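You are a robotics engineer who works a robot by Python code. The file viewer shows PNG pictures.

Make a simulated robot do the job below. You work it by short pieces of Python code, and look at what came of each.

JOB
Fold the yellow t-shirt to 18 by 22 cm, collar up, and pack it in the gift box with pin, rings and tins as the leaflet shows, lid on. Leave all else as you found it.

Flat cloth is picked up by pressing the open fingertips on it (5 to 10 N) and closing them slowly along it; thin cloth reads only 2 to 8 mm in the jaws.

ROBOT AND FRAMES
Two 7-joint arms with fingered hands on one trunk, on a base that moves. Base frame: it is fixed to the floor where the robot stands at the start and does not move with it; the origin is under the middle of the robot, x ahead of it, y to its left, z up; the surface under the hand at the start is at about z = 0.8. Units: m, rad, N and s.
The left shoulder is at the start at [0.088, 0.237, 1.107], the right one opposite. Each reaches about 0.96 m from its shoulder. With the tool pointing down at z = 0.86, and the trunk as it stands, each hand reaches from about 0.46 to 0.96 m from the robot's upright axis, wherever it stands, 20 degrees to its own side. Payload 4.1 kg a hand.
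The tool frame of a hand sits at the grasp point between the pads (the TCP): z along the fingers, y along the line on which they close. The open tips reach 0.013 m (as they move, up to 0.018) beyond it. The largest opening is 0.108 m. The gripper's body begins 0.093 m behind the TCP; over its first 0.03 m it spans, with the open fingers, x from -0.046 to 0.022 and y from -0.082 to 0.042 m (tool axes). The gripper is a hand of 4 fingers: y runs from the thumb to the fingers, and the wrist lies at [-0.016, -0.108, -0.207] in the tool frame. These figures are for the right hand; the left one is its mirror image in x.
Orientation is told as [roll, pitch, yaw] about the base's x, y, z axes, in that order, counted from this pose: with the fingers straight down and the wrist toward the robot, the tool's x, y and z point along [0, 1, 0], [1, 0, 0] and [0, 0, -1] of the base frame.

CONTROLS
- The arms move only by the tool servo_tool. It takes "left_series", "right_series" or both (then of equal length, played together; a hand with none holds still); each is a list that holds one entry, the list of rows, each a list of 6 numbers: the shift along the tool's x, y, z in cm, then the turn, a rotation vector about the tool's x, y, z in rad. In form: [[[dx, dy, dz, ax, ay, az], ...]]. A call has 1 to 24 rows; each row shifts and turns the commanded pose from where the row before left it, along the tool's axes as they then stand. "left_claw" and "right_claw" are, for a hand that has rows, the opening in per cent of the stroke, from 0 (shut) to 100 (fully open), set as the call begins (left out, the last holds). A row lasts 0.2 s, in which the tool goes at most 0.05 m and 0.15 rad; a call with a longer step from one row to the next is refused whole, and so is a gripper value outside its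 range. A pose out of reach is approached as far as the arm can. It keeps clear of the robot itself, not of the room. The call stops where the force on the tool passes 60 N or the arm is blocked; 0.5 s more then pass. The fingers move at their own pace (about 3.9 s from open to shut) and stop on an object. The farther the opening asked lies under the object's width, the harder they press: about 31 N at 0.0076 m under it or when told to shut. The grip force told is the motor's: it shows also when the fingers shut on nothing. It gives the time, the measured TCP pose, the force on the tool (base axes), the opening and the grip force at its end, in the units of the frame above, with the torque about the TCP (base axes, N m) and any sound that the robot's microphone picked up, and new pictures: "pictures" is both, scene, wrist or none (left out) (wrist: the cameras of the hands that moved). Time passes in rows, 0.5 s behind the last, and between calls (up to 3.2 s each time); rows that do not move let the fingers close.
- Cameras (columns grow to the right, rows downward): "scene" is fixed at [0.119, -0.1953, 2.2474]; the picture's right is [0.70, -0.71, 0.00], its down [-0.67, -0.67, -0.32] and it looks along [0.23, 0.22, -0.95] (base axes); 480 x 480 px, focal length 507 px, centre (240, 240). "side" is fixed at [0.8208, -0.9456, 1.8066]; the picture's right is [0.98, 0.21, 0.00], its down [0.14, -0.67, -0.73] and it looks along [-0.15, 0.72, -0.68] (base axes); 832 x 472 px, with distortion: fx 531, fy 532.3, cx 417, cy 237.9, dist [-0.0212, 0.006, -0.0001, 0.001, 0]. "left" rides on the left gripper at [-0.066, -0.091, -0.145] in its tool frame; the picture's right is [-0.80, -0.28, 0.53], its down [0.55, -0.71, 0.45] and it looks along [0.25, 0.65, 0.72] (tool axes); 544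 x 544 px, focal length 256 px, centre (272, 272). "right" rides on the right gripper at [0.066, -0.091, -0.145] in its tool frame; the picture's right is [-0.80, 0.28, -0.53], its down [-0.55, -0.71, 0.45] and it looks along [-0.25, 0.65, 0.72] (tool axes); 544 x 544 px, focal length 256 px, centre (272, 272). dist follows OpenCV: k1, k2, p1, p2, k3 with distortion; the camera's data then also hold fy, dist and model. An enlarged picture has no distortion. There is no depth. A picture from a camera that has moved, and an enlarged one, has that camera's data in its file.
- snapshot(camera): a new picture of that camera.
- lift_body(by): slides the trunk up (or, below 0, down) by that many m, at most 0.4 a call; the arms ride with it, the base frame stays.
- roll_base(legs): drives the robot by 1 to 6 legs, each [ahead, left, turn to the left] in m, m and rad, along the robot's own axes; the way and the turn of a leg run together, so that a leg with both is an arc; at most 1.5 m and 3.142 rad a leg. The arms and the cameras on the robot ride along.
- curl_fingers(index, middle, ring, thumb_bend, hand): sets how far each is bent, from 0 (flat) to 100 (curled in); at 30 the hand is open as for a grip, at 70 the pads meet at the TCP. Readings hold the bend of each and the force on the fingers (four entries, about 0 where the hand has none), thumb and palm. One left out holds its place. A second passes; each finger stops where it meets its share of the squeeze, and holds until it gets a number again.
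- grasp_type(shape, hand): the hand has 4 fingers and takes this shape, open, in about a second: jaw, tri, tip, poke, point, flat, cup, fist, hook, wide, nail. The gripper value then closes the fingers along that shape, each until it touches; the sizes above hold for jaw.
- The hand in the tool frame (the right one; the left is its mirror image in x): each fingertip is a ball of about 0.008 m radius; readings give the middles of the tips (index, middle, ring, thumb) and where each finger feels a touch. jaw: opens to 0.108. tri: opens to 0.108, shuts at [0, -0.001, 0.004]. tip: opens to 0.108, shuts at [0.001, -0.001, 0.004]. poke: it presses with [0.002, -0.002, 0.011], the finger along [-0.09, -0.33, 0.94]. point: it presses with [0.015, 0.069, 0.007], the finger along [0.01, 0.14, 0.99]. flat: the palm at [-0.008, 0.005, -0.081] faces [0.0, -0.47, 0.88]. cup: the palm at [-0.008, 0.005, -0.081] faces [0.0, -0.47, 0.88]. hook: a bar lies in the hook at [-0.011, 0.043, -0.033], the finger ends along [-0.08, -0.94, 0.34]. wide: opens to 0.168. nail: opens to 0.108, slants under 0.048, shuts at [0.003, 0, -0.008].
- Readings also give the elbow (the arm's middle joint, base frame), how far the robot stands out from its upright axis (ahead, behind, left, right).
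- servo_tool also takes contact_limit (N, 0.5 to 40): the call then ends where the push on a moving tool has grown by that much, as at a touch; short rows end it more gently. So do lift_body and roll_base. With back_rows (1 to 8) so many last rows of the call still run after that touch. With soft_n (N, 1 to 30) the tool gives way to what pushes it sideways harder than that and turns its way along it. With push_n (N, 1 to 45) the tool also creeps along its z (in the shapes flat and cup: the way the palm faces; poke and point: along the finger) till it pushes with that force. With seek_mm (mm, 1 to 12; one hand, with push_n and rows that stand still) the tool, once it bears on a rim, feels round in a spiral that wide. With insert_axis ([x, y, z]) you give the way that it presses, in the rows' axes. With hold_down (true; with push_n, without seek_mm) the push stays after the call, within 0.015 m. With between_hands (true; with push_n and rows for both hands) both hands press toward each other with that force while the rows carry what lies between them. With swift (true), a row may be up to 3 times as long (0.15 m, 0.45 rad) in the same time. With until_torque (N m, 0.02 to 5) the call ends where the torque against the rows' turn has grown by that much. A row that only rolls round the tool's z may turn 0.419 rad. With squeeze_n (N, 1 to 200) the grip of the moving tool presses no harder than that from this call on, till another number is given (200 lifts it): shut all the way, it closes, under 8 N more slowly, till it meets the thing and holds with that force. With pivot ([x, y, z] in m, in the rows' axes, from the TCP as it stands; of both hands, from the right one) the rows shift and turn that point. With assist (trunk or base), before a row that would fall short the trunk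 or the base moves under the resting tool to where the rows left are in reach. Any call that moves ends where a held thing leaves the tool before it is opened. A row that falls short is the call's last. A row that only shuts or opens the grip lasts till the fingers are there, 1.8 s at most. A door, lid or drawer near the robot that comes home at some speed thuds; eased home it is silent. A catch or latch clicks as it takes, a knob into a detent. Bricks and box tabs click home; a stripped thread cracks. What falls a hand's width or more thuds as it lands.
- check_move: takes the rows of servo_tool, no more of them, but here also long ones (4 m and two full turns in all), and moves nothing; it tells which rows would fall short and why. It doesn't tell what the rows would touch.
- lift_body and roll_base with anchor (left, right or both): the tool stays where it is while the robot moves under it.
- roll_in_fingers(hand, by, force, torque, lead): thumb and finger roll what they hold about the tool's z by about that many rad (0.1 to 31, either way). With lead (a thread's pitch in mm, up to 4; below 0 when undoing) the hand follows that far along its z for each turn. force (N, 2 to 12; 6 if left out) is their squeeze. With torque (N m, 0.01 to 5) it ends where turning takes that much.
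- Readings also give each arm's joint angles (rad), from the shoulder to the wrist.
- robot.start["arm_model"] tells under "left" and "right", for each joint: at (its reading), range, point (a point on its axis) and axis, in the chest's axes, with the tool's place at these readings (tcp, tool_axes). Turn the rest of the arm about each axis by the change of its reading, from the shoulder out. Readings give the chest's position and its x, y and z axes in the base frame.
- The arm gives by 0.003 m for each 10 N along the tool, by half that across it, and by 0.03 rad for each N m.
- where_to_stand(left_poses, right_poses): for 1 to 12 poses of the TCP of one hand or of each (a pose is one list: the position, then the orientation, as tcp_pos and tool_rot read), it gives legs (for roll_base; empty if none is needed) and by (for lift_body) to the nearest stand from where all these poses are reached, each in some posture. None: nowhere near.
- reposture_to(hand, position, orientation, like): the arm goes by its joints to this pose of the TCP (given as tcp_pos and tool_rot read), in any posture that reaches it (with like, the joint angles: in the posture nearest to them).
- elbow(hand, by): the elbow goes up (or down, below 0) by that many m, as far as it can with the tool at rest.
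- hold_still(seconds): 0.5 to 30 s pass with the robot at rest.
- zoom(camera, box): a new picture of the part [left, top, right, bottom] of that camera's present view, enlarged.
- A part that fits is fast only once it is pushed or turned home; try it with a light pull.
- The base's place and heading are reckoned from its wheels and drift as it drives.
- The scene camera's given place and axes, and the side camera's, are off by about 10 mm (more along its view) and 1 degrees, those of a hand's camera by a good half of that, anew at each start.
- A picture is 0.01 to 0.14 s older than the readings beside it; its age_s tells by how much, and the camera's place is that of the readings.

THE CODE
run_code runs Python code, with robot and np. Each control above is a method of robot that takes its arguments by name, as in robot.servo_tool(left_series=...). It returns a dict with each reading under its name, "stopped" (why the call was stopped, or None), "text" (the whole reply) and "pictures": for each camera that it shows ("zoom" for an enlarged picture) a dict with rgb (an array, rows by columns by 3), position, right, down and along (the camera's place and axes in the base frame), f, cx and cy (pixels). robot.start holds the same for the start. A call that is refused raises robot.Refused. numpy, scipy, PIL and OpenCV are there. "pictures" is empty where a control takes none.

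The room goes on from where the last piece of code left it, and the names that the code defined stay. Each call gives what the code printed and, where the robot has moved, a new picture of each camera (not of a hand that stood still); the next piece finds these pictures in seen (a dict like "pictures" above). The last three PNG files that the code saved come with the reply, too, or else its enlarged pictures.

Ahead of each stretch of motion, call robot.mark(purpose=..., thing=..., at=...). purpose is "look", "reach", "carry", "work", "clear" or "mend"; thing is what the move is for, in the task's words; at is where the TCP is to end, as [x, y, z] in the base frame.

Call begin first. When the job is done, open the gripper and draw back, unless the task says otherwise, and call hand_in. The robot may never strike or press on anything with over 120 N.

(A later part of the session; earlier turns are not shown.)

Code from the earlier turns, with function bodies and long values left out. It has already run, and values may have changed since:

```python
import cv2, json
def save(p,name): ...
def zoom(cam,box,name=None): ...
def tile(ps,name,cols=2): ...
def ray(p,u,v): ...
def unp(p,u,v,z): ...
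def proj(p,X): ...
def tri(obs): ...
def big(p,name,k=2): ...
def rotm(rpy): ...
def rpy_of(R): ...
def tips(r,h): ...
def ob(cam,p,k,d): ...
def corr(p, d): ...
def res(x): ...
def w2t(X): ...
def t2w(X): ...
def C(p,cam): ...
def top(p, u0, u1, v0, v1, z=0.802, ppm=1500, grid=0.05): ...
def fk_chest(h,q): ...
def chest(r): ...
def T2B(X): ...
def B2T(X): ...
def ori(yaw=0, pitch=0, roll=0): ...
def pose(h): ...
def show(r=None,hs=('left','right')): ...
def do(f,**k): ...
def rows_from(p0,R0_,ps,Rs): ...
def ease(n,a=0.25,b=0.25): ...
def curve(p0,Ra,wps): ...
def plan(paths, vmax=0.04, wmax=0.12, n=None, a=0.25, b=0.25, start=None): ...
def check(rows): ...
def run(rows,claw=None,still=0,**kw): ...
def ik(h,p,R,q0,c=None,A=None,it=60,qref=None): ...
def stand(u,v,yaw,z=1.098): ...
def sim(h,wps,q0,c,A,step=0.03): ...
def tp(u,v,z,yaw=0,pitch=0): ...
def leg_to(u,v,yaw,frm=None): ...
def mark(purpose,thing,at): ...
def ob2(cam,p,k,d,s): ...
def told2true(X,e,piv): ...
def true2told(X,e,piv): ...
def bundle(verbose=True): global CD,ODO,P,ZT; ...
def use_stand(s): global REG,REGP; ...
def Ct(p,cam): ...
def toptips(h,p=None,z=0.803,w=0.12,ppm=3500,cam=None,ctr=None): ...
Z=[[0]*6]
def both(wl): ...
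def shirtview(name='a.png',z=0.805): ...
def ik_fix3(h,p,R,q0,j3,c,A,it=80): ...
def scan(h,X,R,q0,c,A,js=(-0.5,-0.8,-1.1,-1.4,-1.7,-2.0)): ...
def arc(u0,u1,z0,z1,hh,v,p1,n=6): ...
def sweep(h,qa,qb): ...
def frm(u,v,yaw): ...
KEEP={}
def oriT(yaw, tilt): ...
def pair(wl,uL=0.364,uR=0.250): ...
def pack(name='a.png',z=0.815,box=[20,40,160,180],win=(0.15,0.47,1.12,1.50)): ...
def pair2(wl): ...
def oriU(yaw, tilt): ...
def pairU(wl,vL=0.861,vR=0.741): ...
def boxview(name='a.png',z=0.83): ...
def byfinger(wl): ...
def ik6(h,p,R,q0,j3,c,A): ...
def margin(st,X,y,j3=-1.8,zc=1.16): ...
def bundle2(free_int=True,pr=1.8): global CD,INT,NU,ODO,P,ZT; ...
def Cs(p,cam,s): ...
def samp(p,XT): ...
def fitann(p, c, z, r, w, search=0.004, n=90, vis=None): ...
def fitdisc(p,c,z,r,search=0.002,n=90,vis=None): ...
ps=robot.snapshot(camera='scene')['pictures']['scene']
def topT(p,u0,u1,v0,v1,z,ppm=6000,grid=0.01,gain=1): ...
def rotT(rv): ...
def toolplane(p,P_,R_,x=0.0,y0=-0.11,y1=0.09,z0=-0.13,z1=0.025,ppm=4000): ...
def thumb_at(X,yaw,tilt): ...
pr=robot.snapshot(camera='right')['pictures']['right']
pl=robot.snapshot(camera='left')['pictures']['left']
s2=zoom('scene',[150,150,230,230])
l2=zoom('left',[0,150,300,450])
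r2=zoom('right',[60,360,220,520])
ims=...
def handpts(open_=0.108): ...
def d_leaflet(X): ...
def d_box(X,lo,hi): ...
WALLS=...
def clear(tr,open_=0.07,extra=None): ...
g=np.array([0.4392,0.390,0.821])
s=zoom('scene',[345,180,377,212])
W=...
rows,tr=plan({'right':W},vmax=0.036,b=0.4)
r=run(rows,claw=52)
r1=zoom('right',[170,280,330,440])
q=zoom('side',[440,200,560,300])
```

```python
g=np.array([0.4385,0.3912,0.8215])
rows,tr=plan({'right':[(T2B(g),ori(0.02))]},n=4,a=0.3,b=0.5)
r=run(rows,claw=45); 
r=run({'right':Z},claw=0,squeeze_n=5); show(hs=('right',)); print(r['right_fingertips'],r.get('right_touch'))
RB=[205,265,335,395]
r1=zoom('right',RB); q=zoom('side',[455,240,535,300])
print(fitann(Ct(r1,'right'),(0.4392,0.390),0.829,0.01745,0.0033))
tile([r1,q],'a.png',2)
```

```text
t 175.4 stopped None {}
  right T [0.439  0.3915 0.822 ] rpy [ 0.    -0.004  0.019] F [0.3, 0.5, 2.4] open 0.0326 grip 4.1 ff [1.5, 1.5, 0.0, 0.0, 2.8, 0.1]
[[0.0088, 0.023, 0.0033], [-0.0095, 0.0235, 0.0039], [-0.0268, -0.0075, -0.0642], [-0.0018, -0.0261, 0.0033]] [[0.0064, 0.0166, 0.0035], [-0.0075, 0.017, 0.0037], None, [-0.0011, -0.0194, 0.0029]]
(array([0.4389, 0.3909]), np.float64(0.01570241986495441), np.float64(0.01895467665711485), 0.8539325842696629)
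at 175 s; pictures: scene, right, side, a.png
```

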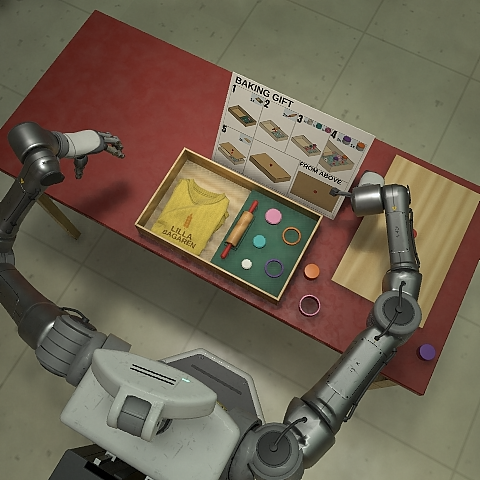

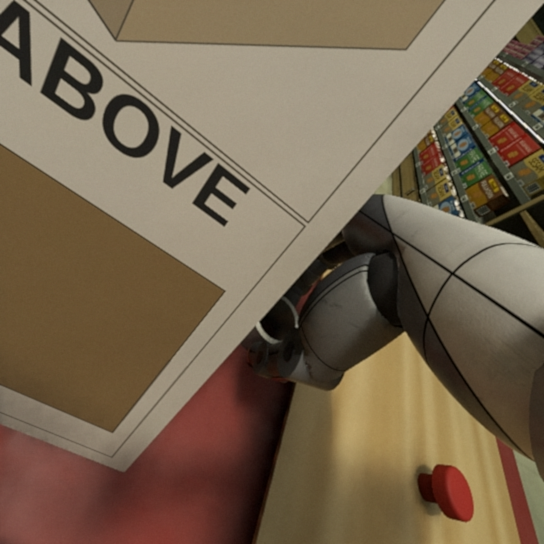

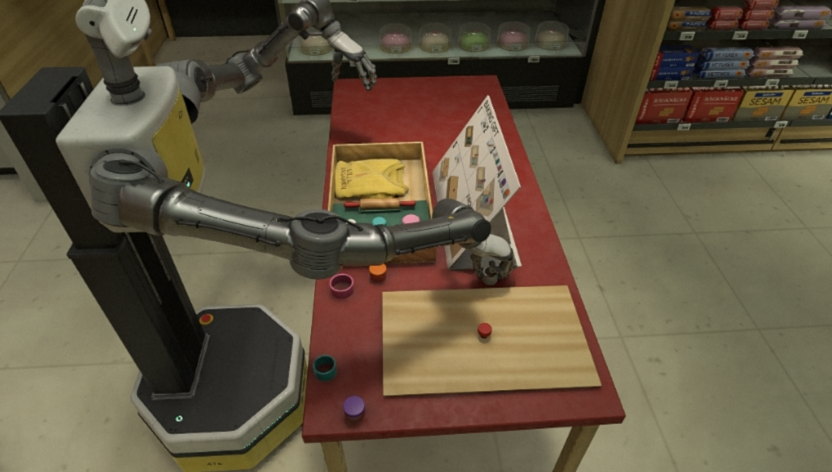

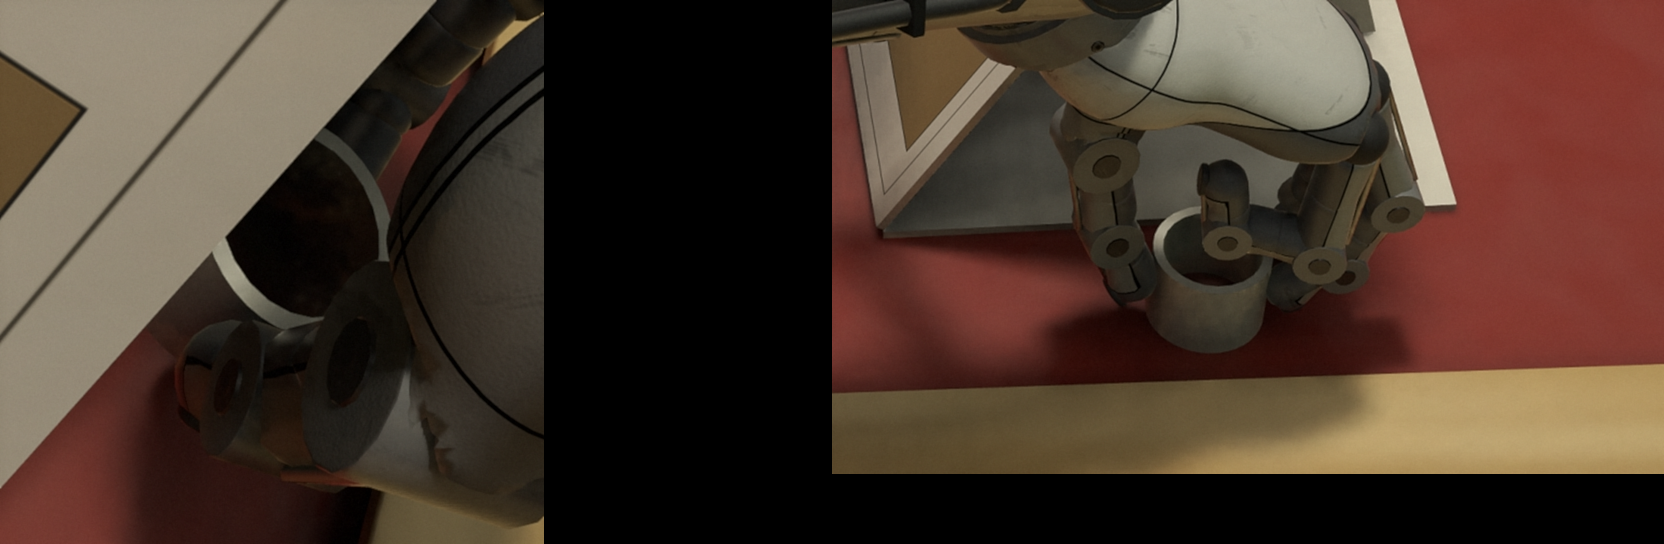

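```python
def inhand(X):
    p,R=pose('right'); return R.T@(T2B(X)-p)
def place_pose(X,off,yaw):
    R=ori(yaw); return T2B(X)-R@off,R
offw=inhand([0.4389,0.3909,0.800]); print(offw)
PEG={'white':(0.0855,0.5874),'teal':(0.1634,0.5871),'pink':(0.2512,0.5871),'purple':(0.1121,0.5126),'orange':(0.2222,0.5127)}
YW=-0.8; pg=np.array(PEG['white'])
W=[(T2B([0.436,0.387,0.85]),ori(0.02)),(T2B([0.37,0.385,0.905]),ori(-0.05)),(T2B([0.22,0.48,0.925]),ori(-0.45)),place_pose([pg[0]+0.012,pg[1]-0.008,0.885],offw,YW+0.03),place_pose([*pg,0.845],offw,YW)]
rows,tr=plan({'right':W},vmax=0.038,b=0.4); check(rows); clear(tr['right'],0.04,extra=[[0,0,0.012,0.023]])
rows2,tr2=plan({'right':[place_pose([*pg,0.825],offw,YW)]},n=2,start={'right':W[-1]}); clear(tr2['right'],0.05)
```

```text
[-0.0006 -0.0002  0.022 ]
['every row is in reach', 'right fingertips at the last pose, as now bent (base frame): [[0.433, 0.041, 0.863], [0.424, 0.024, 0.863], [0.388, 0.026, 0.931], [0.385, 0.057, 0.864]]']
leaflet [0.012 0.015 0.019 0.022 0.021 0.036 0.068 0.101 0.133 0.166 0.193 0.211
 0.221 0.221 0.216 0.213]
walls   [0.094 0.097 0.097 0.086 0.059 0.035 0.022 0.02  0.027 0.047 0.065 0.06
 0.047 0.034 0.024 0.017]
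leaflet [0.206 0.201]
walls   [0.012 0.011]
at 175 s; pictures: scene, side
```

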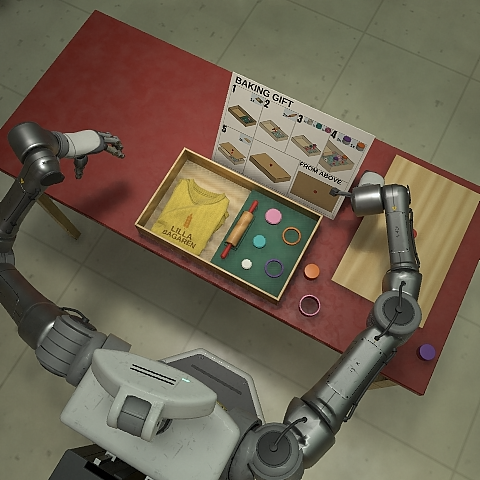

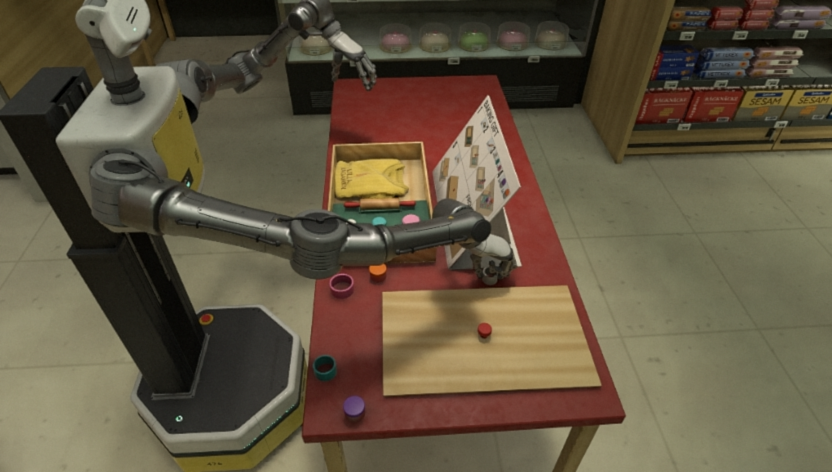

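```python
mark('carry','white ring',place_pose([*pg,0.825],offw,YW)[0])
r=run(rows); show(hs=('right',)); print(r['right_fingertips'],r.get('right_touch'))
p,R=pose('right'); cb=B2T(p+R@offw); print('ring bottom by kinematics',cb)
r1=zoom('right',RB); q=zoom('side',[325,190,385,240])
print('hand',fitann(Ct(r1,'right'),cb,cb[2]+0.029,0.01735,0.0033))
print('side',fitann(Ct(q,'side'),cb,cb[2]+0.029,0.01735,0.0033))
def circ(p,c,z,r,col=(255,0,0),im=None):
    a=np.linspace(0,2*np.pi,60); X=t2w(np.stack([c[0]+r*np.cos(a),c[1]+r*np.sin(a),np.full(60,z)],1))
    im=np.clip(255*(p['rgb']/255.)**(1/1.4),0,255).astype(np.uint8) if im is None else im
    for x,y in proj(p,X): cv2.circle(im,(int(round(x-.5)),int(round(y-.5))),1,col,-1)
    return im
def ov(p,cam,cb,h,ro,pg,rp,zp=0.836):
    P_=Ct(p,cam); im=circ(P_,cb,cb[2],ro); circ(P_,cb,cb[2]+h,ro,im=im); circ(P_,pg,0.825,rp,(0,0,255),im); return im
tile([ov(r1,'right',cb,0.029,0.019,pg,0.0148),ov(q,'side',cb,0.029,0.019,pg,0.0148)],'a.png',2)
```

```text
t 179.0 stopped None {}
  right T [0.0853 0.5866 0.8668] rpy [-0.005 -0.004 -0.798] F [-0.2, -1.0, 1.6] open 0.0326 grip 5.2 ff [1.6, 2.4, 0.0, 0.1, 3.9, 0.1]
[[0.0098, 0.0232, 0.0039], [-0.0101, 0.0227, 0.0039], [-0.0263, -0.0059, -0.0694], [-0.0015, -0.0254, 0.0029]] [[0.0066, 0.0173, 0.0039], [-0.0081, 0.0173, 0.0042], None, [-0.0006, -0.0197, 0.0031]]
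ring bottom by kinematics [0.0847 0.5862 0.8448]
hand (array([0.0846, 0.5868]), np.float64(0.015723874152777248), np.float64(0.018967987706977295), 0.9672131147540983)
side (array([0.0846, 0.5846]), np.float64(0.015895163392722837), np.float64(0.019076930307770322), 0.8191489361702128)
at 179 s; pictures: scene, right, side, a.png
```

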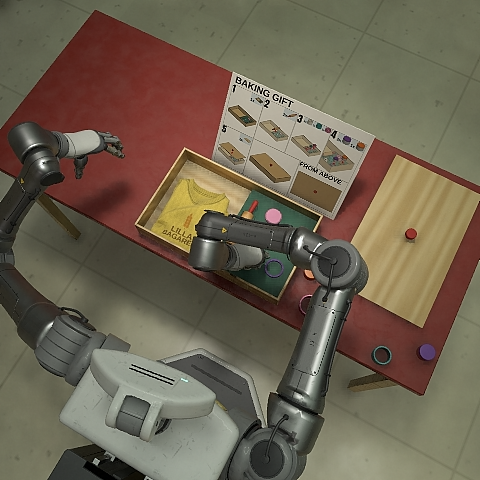

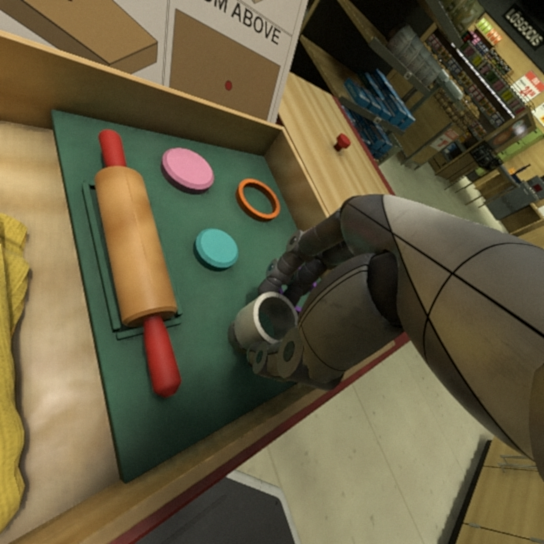

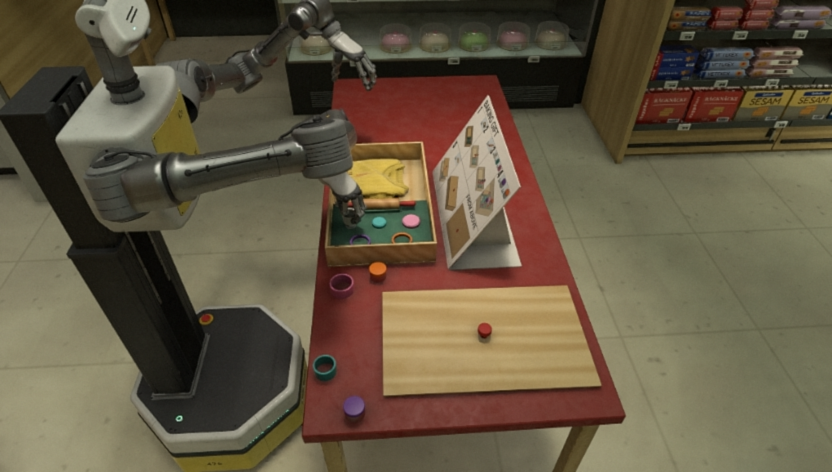

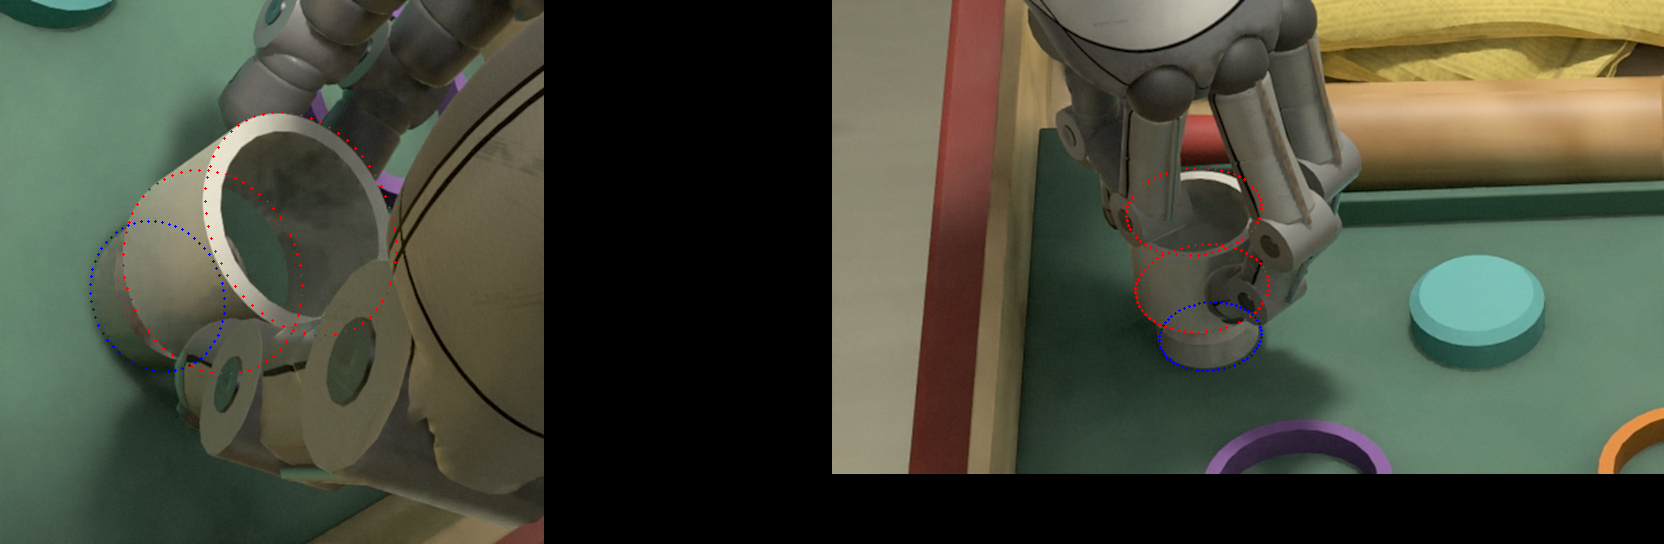

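```python
def lower(dxy,dz,limit=5,R2=None):
    p,R=pose('right'); c=B2T(p); R2=R if R2 is None else R2
    rows,tr=plan({'right':[(T2B(c+[*dxy,-0.004]),R2),(T2B(c+[*dxy,-dz]),R2)]},n=6,a=0.2,b=0.4)
    r=run(rows,contact_limit=limit); show(hs=('right',)); print(r['right_fingertips'],r.get('right_touch')); return r
r=lower([0.0009,0.0012],0.0203)
p,R=pose('right'); cb=B2T(p+R@offw); print('ring bottom by kinematics',cb)
r1=zoom('right',RB); q=zoom('side',[325,190,385,240])
print('hand',fitann(Ct(r1,'right'),cb,0.854,0.01735,0.0033))
print('side',fitann(Ct(q,'side'),cb,0.854,0.01735,0.0033))
cb0=np.array([*pg,0.825])
tile([ov(r1,'right',cb0,0.029,0.019,pg,0.0148),ov(q,'side',cb0,0.029,0.019,pg,0.0148)],'a.png',2)
```

```text
t 181.3 stopped None {}
  right T [0.0867 0.588  0.8475] rpy [-0.003 -0.003 -0.796] F [-0.2, 0.4, 4.7] open 0.0328 grip 4.8 ff [1.6, 2.5, 0.0, 0.0, 4.1, 0.0]
[[0.0098, 0.0232, 0.0039], [-0.0101, 0.0227, 0.0039], [-0.0263, -0.0059, -0.0694], [-0.0015, -0.0254, 0.0029]] [[0.0064, 0.0164, 0.0045], [-0.0075, 0.0164, 0.0033], None, [-0.0014, -0.0195, 0.0031]]
ring bottom by kinematics [0.0861 0.5876 0.8255]
hand (array([0.0861, 0.5876]), np.float64(0.01583840728696148), np.float64(0.01907810121141421), 0.9844961240310077)
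side (array([0.086 , 0.5872]), np.float64(0.015827779711624485), np.float64(0.01901711571595165), 0.71875)
at 181 s; pictures: scene, right, side, a.png
```

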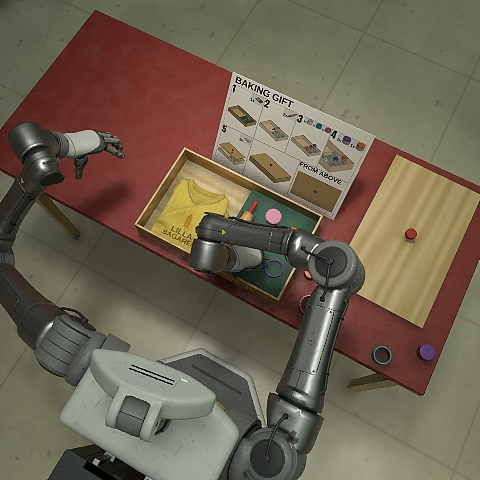

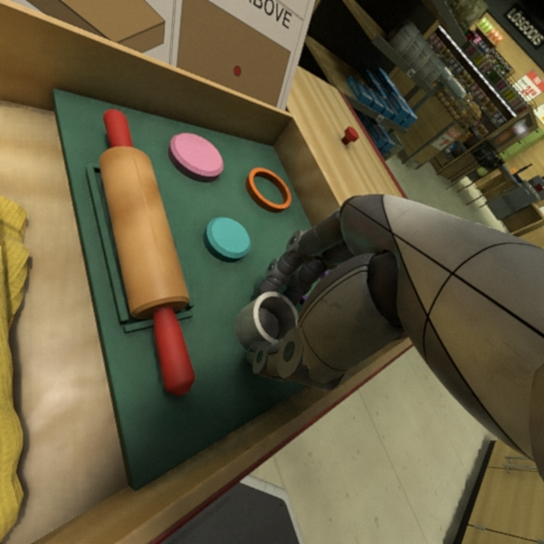

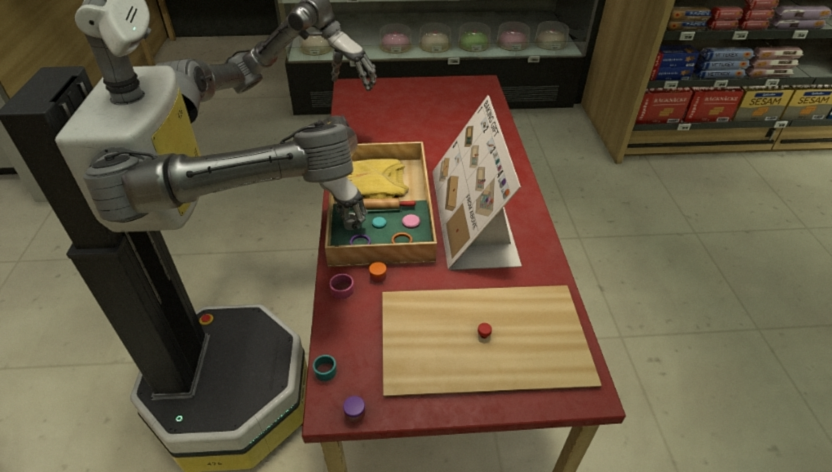

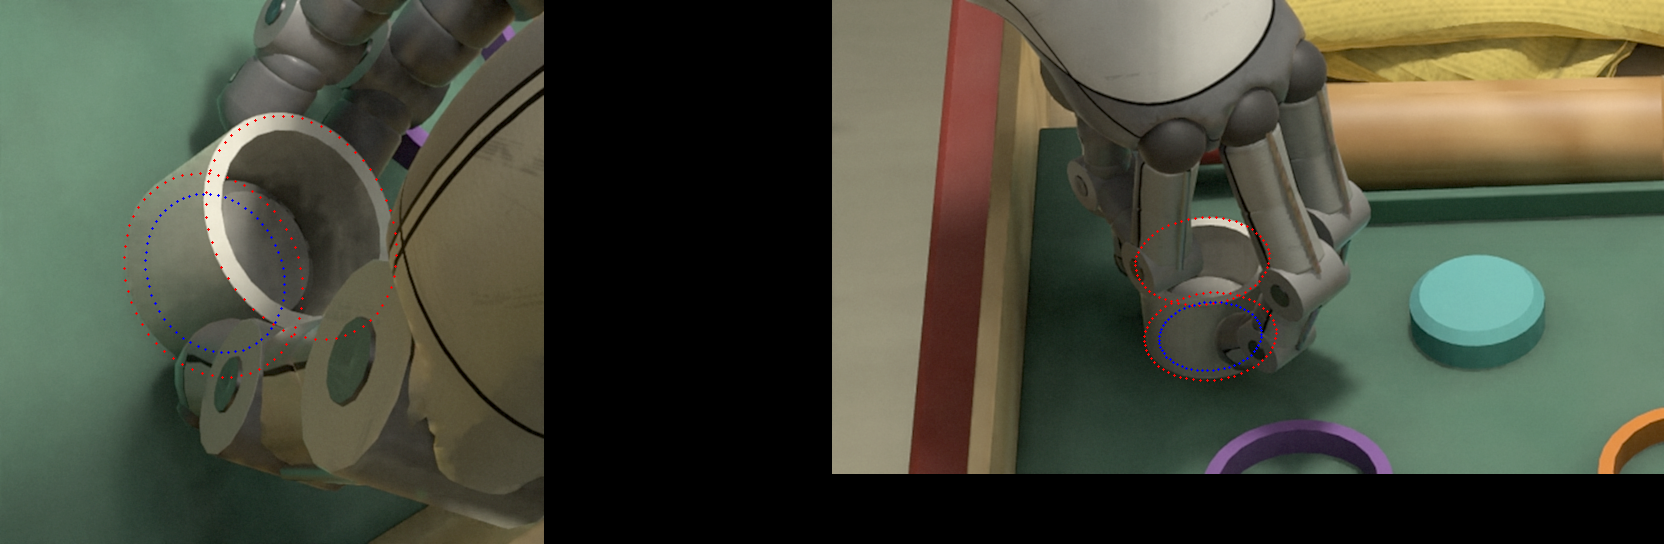

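```python
p,R=pose('right'); c=B2T(p)
mark('clear','white ring',T2B(c+[0,0,0.05]))
r=run({'right':Z},claw=45)
g=np.array([0.0375,0.1448,0.8205]); YW=-0.35
W=[(T2B(c+[0,0,0.025]),R),(T2B(c+[0.003,-0.03,0.062]),ori(-0.75)),(T2B([0.07,0.40,0.915]),ori(-0.6)),(T2B([0.042,0.18,0.885]),ori(YW-0.02)),(T2B(g+[0,0,0.03]),ori(YW))]
rows,tr=plan({'right':W},vmax=0.04,b=0.35); check(rows); clear(tr['right'],0.06)
mark('reach','teal ring',T2B(g))
r=run(rows,claw=60); show(hs=('right',)); print(r['right_fingertips'],r['right_joint angles'])
r1=zoom('right',[170,280,330,440]); q=zoom('side',[335,200,425,260]); s=zoom('scene',[220,215,300,295])
print(fitann(Ct(r1,'right'),(0.038,0.1442),0.827,0.02245,0.0033))
print('white',fitann(Ct(q,'side'),PEG['white'],0.854,0.01735,0.0033),fitann(Ct(s,'scene'),PEG['white'],0.854,0.01735,0.0033))
tile([r1,q,s],'a.png',2)
```

```text
['every row is in reach', 'right fingertips at the last pose, as now bent (base frame): [[0.499, -0.39, 0.844], [0.497, -0.408, 0.844], [0.455, -0.422, 0.908], [0.433, -0.395, 0.845]]']
leaflet [0.204 0.213 0.223 0.227 0.231 0.237 0.245 0.257 0.275 0.296 0.319 0.339
 0.354 0.362 0.367 0.369]
walls   [0.01  0.016 0.032 0.037 0.03  0.034 0.043 0.077 0.118 0.16  0.196 0.214
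 0.228 0.234 0.237 0.238]
t 187.1 stopped None {}
  right T [0.0369 0.1449 0.8485] rpy [ 0.002  0.004 -0.354] F [-1.0, 0.1, 2.0] open 0.0645 grip 0.1 ff [0.1, 0.1, 0.0, 0.0, 0.0, 0.0]
[[0.0092, 0.0403, 0.0038], [-0.0092, 0.0395, 0.0039], [-0.0265, -0.0074, -0.0606], [-0.0043, -0.0404, 0.0033]] [1.609, 1.658, -2.065, 2.325, -2.489, 0.949, -1.391]
(array([0.0386, 0.1442]), np.float64(0.020943448027903613), np.float64(0.024178074041489483), 1.0)
white (array([0.0853, 0.5871]), np.float64(0.015846626051188587), np.float64(0.019069368549225547), 1.0) (array([0.0851, 0.5868]), np.float64(0.015854483771007018), np.float64(0.019077818595162242), 1.0)
at 187 s; pictures: scene, right, side, a.png
```

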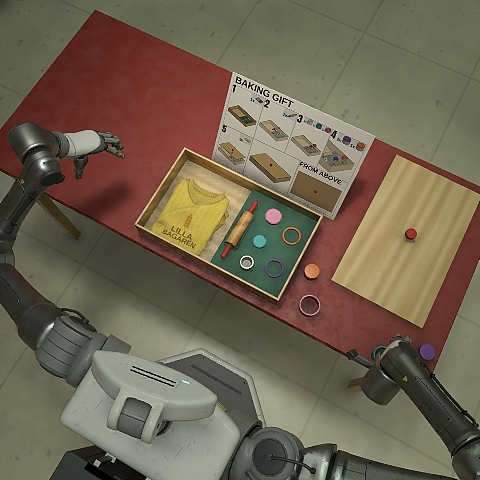

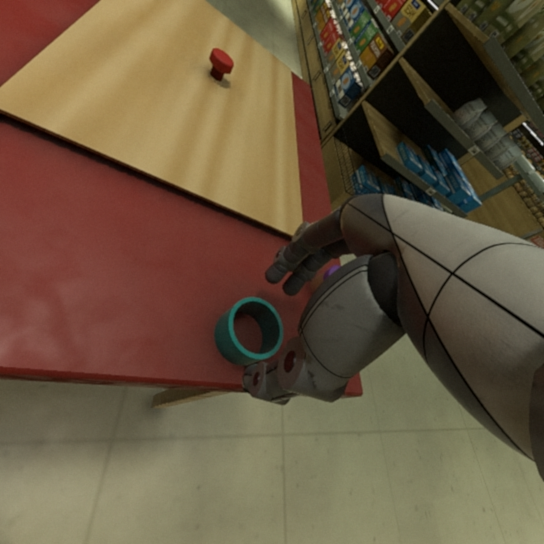

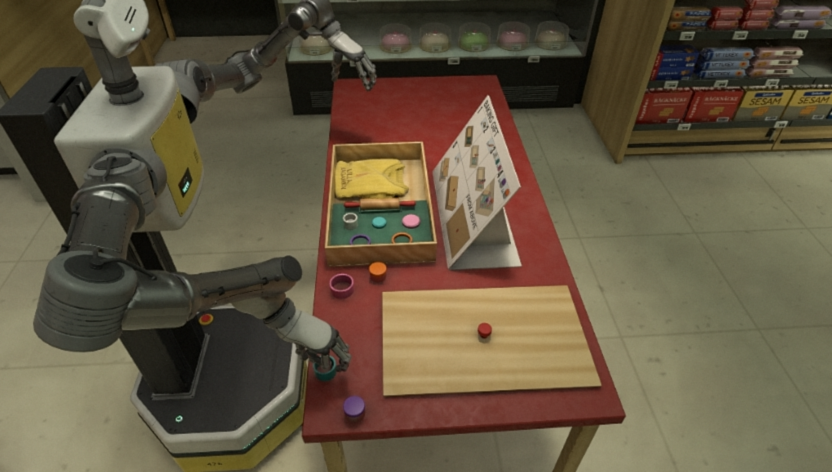

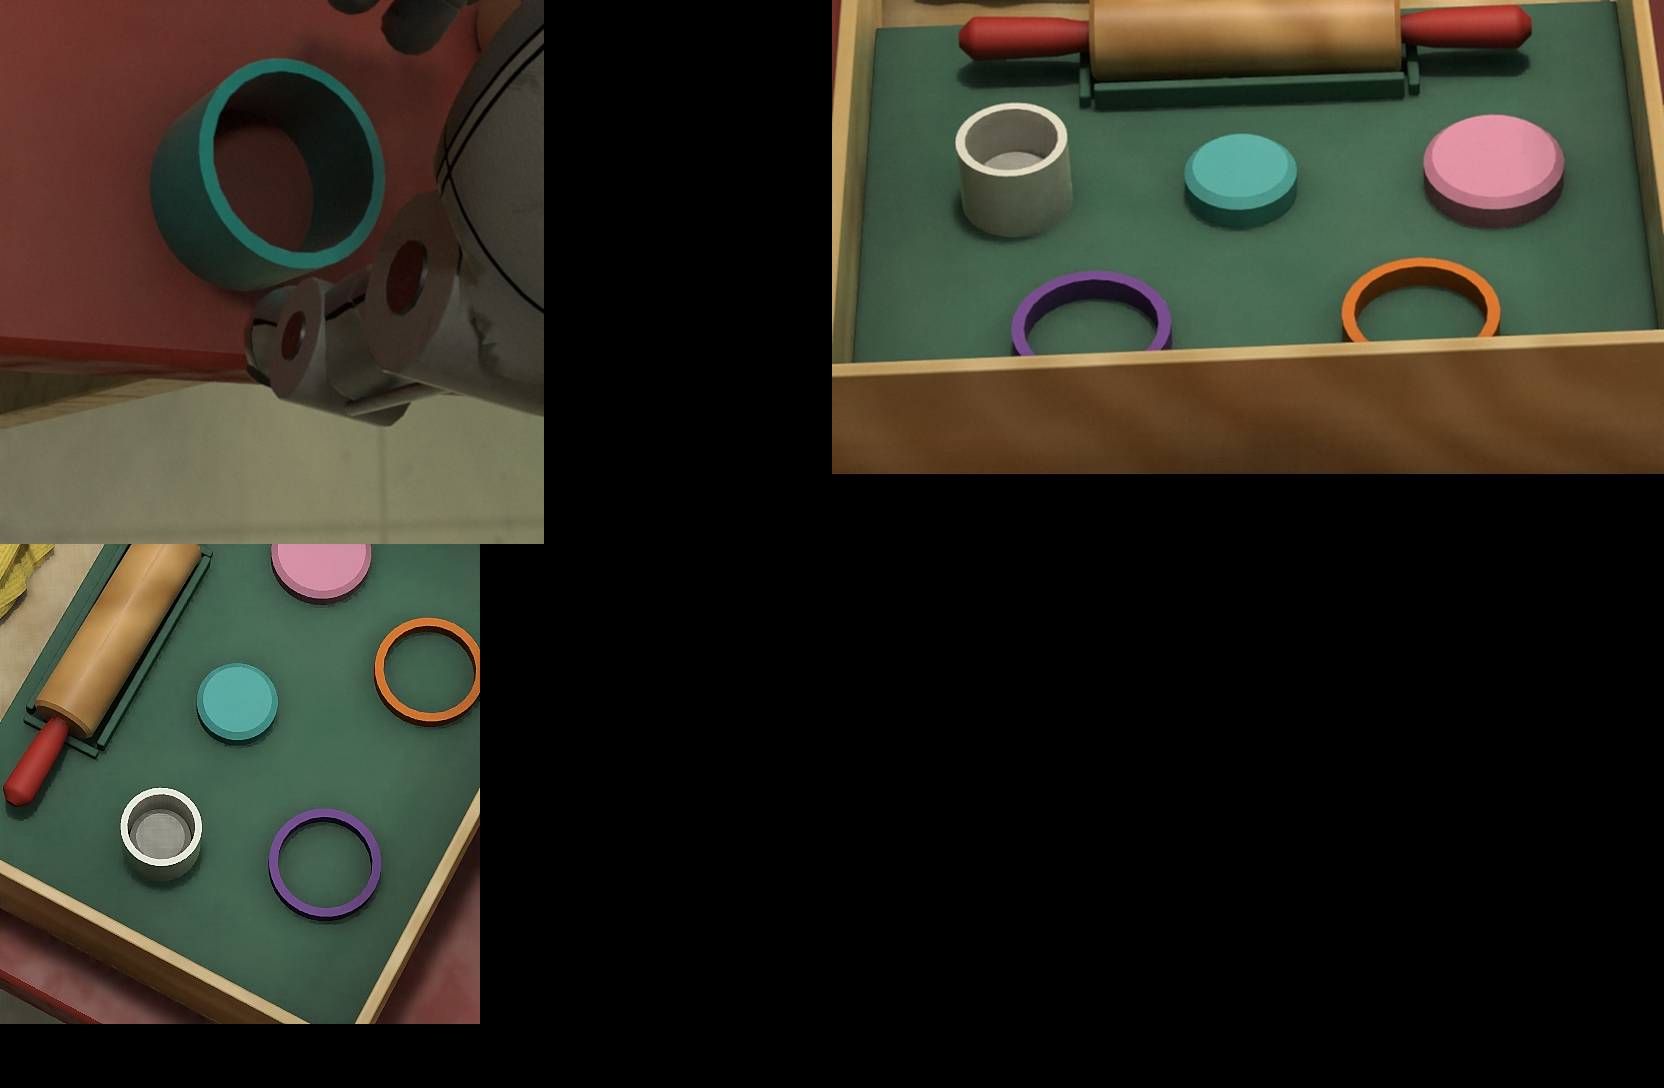

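```python
def grab(ctr,ztcp,yaw,claw,sq=5):
    R=ori(yaw); P_=T2B([ctr[0],ctr[1],ztcp])-R@np.array([-0.0007,0,0])
    rows,tr=plan({'right':[(P_,R)]},n=4,a=0.3,b=0.5)
    r=run(rows,claw=claw)
    r=run({'right':Z},claw=0,squeeze_n=sq); show(hs=('right',)); print(r['right_fingertips'],r.get('right_touch')); return r
r=grab((0.0384,0.1442),0.8205,YW,54)
r1=zoom('right',RB)
f=fitann(Ct(r1,'right'),(0.0384,0.1442),0.827,0.02255,0.0033); print(f)
offt=inhand([*f[0],0.800]); print(offt)
pg=np.array(PEG['teal']); YP=-0.45
c=B2T(pose('right')[0])
W=[(T2B(c+[0,0,0.025]),ori(YW)),(T2B([0.06,0.22,0.895]),ori(YW)),(T2B([0.125,0.43,0.925]),ori(-0.4)),place_pose([pg[0]-0.003,pg[1]-0.015,0.885],offt,YP),place_pose([*pg,0.845],offt,YP)]
rows,tr=plan({'right':W},vmax=0.04,b=0.4); check(rows); clear(tr['right'],0.045,extra=[[0,0,0.010,0.027]])
save(ov(r1,'right',np.array([*f[0],0.8]),0.027,0.0241,pg,0.02),'a.png')
```

```text
t 189.7 stopped None {}
  right T [0.0388 0.1452 0.8205] rpy [ 0.003  0.004 -0.354] F [-0.1, 0.6, 2.0] open 0.0411 grip 4.8 ff [2.6, 2.3, 0.0, 0.0, 5.4, 0.1]
[[0.0105, 0.0284, 0.0044], [-0.0095, 0.0282, 0.0038], [-0.027, -0.008, -0.065], [-0.0027, -0.0298, 0.0031]] [[0.0069, 0.0234, 0.0039], [-0.0078, 0.0218, 0.0046], None, [-0.0014, -0.0237, 0.0032]]
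(array([0.0392, 0.1442]), np.float64(0.02100036233947105), np.float64(0.024258903699721647), 0.9076923076923077)
[-0.001   0.0008  0.0205]
['every row is in reach', 'right fingertips at the last pose, as now bent (base frame): [[0.511, 0.069, 0.861], [0.507, 0.05, 0.861], [0.467, 0.04, 0.93], [0.451, 0.068, 0.862]]']
leaflet [0.363 0.368 0.362 0.336 0.307 0.279 0.252 0.228 0.209 0.197 0.186 0.176
 0.167 0.161 0.152 0.144 0.138]
walls   [0.23  0.237 0.234 0.216 0.194 0.156 0.117 0.079 0.044 0.02  0.022 0.047
 0.07  0.082 0.083 0.079 0.078]
at 190 s; pictures: scene, right, side, a.png
```

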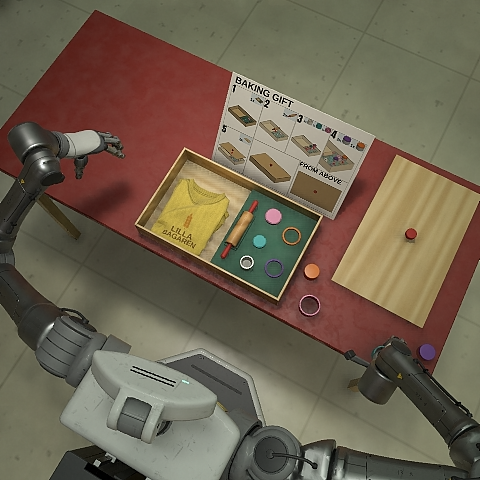

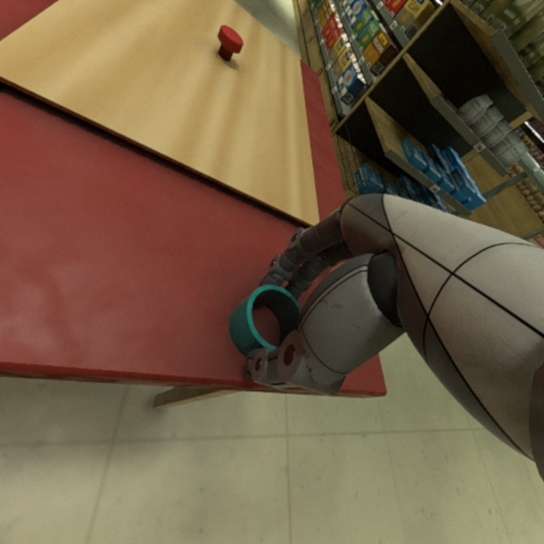

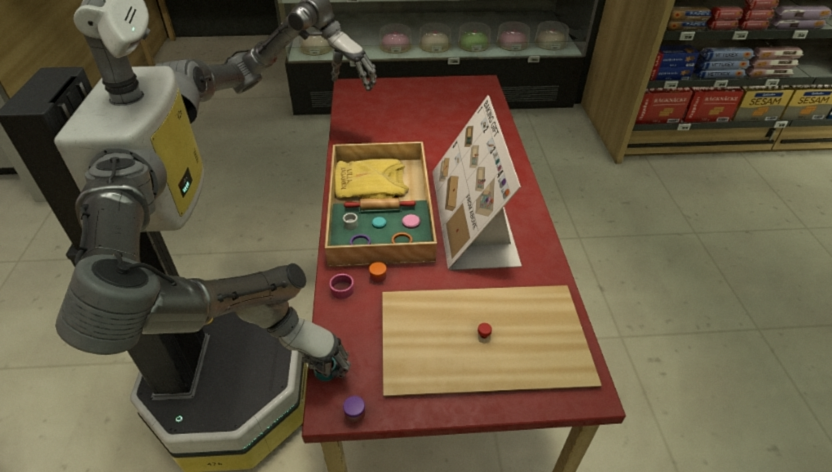

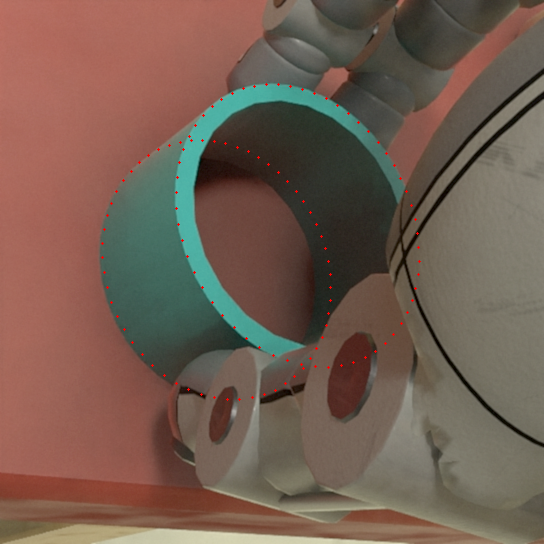

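```python
mark('carry','teal ring',place_pose([*pg,0.825],offt,YP)[0])
r=run(rows); show(hs=('right',)); print(r['right_fingertips'],r.get('right_touch'))
def sidebox(X,w=30,h=22):
    P_=Ct(seen['side'],'side'); x,y=proj(P_,t2w(np.array(X,float)))[0]; return [int(x-w),int(y-h),int(x+w),int(y+h)]
def look_ring(off,pg,h,ri,ro,rp,ztop=None):
    p,R=pose('right'); cb=B2T(p+R@off); print('bottom by kinematics',cb,'peg',pg)
    r1=zoom('right',RB); q=zoom('side',sidebox([*pg,0.85]))
    zt=ztop or cb[2]+h
    fh=fitann(Ct(r1,'right'),cb,zt,(ri+ro)/2,ro-ri); fs=fitann(Ct(q,'side'),cb,zt,(ri+ro)/2,ro-ri)
    print('hand',fh); print('side',fs)
    cbb=np.array([*fh[0],zt-h])
    tile([ov(r1,'right',cbb,h,ro,pg,rp),ov(q,'side',cbb,h,ro,pg,rp)],'a.png',2); return fh,fs
fh,fs=look_ring(offt,pg,0.027,0.0209,0.0242,0.0198)
```

```text
t 194.2 stopped None {}
  right T [0.1605 0.5887 0.8646] rpy [ 0.002 -0.009 -0.447] F [0.2, -0.1, 2.7] open 0.0411 grip 5.5 ff [2.4, 2.4, 0.0, 0.1, 5.2, 0.0]
[[0.0105, 0.0284, 0.0044], [-0.0095, 0.0282, 0.0038], [-0.0273, -0.005, -0.0691], [-0.0027, -0.0298, 0.0031]] [[0.0071, 0.022, 0.0038], [-0.0081, 0.0219, 0.0038], None, [-0.0019, -0.0237, 0.0029]]
bottom by kinematics [0.161  0.5875 0.8441] peg [0.1634 0.5871]
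hand (array([0.1603, 0.5875]), np.float64(0.02119088425144123), np.float64(0.024501204462485174), 0.9285714285714286)
side (array([0.1597, 0.5897]), np.float64(0.020826959031123693), np.float64(0.02406730838150395), 0.7450980392156863)
at 194 s; pictures: scene, right, side, a.png
```

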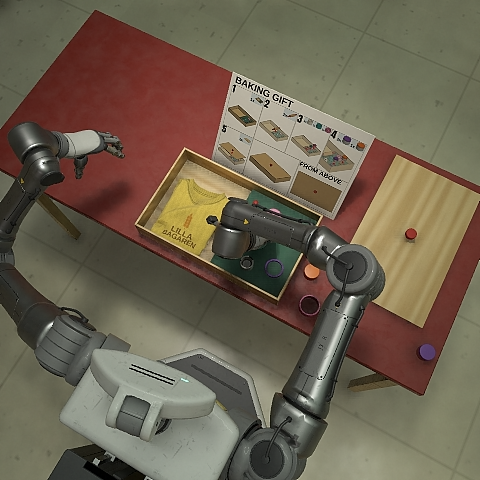

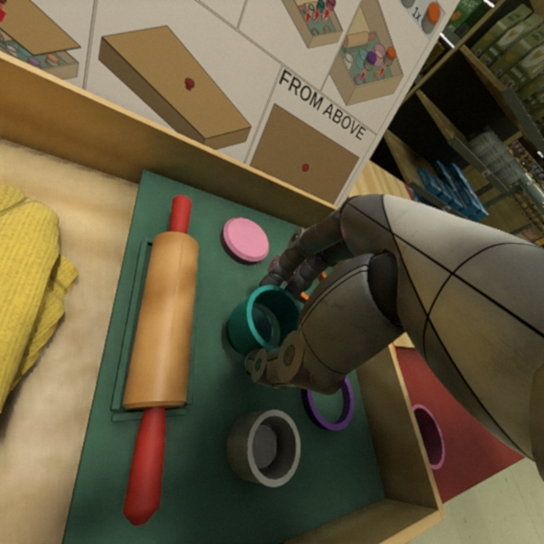

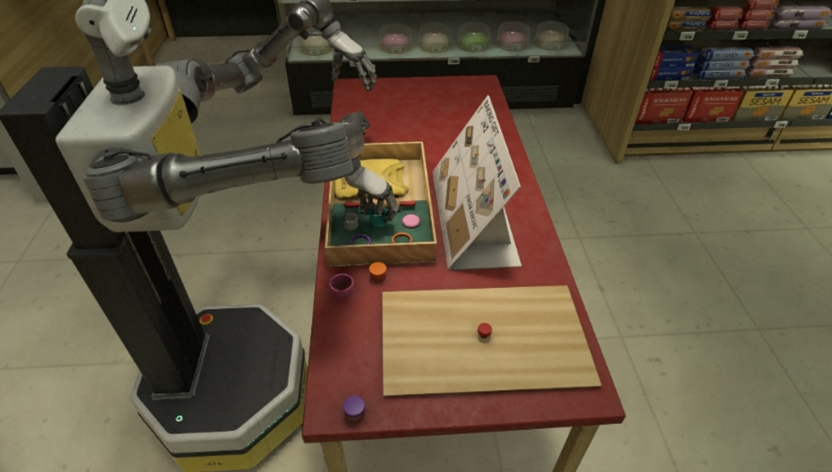

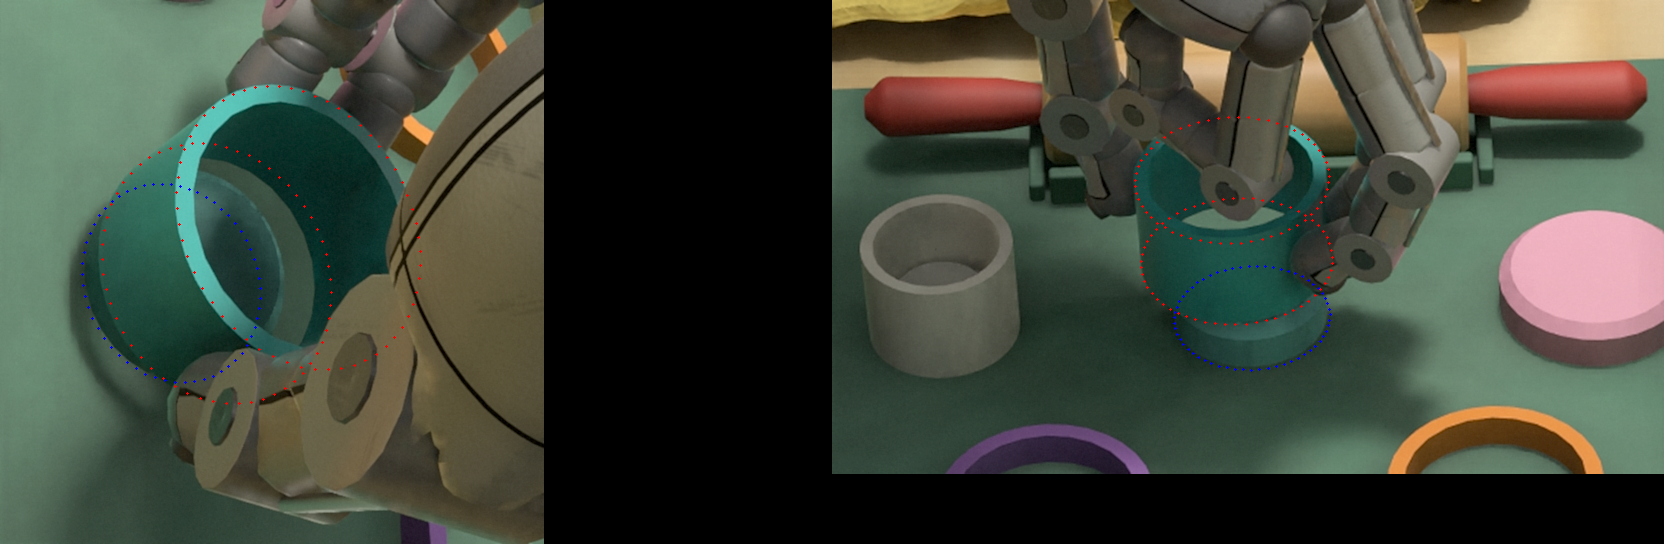

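```python
r=lower([0.003,-0.0008],0.0205)
fh,fs=look_ring(offt,pg,0.027,0.0209,0.0242,0.0198,ztop=0.852)
```

```text
t 195.8 stopped None {}
  right T [0.1632 0.5882 0.8459] rpy [ 0.    -0.007 -0.447] F [0.1, 0.1, 4.4] open 0.0413 grip 5.4 ff [2.7, 2.8, 0.1, 0.0, 5.6, 0.0]
[[0.0105, 0.0284, 0.0044], [-0.0095, 0.0282, 0.0038], [-0.0273, -0.005, -0.0691], [-0.0027, -0.0298, 0.0031]] [[0.0069, 0.0216, 0.0048], [-0.0081, 0.0218, 0.004], None, [-0.0016, -0.0244, 0.0036]]
bottom by kinematics [0.1636 0.5869 0.8254] peg [0.1634 0.5871]
hand (array([0.1636, 0.5864]), np.float64(0.021142710059952705), np.float64(0.024446664622079527), 0.9105691056910569)
side (array([0.1624, 0.5899]), np.float64(0.020909992891605236), np.float64(0.024092561186923673), 0.9252336448598131)
at 196 s; pictures: scene, right, side, a.png
```

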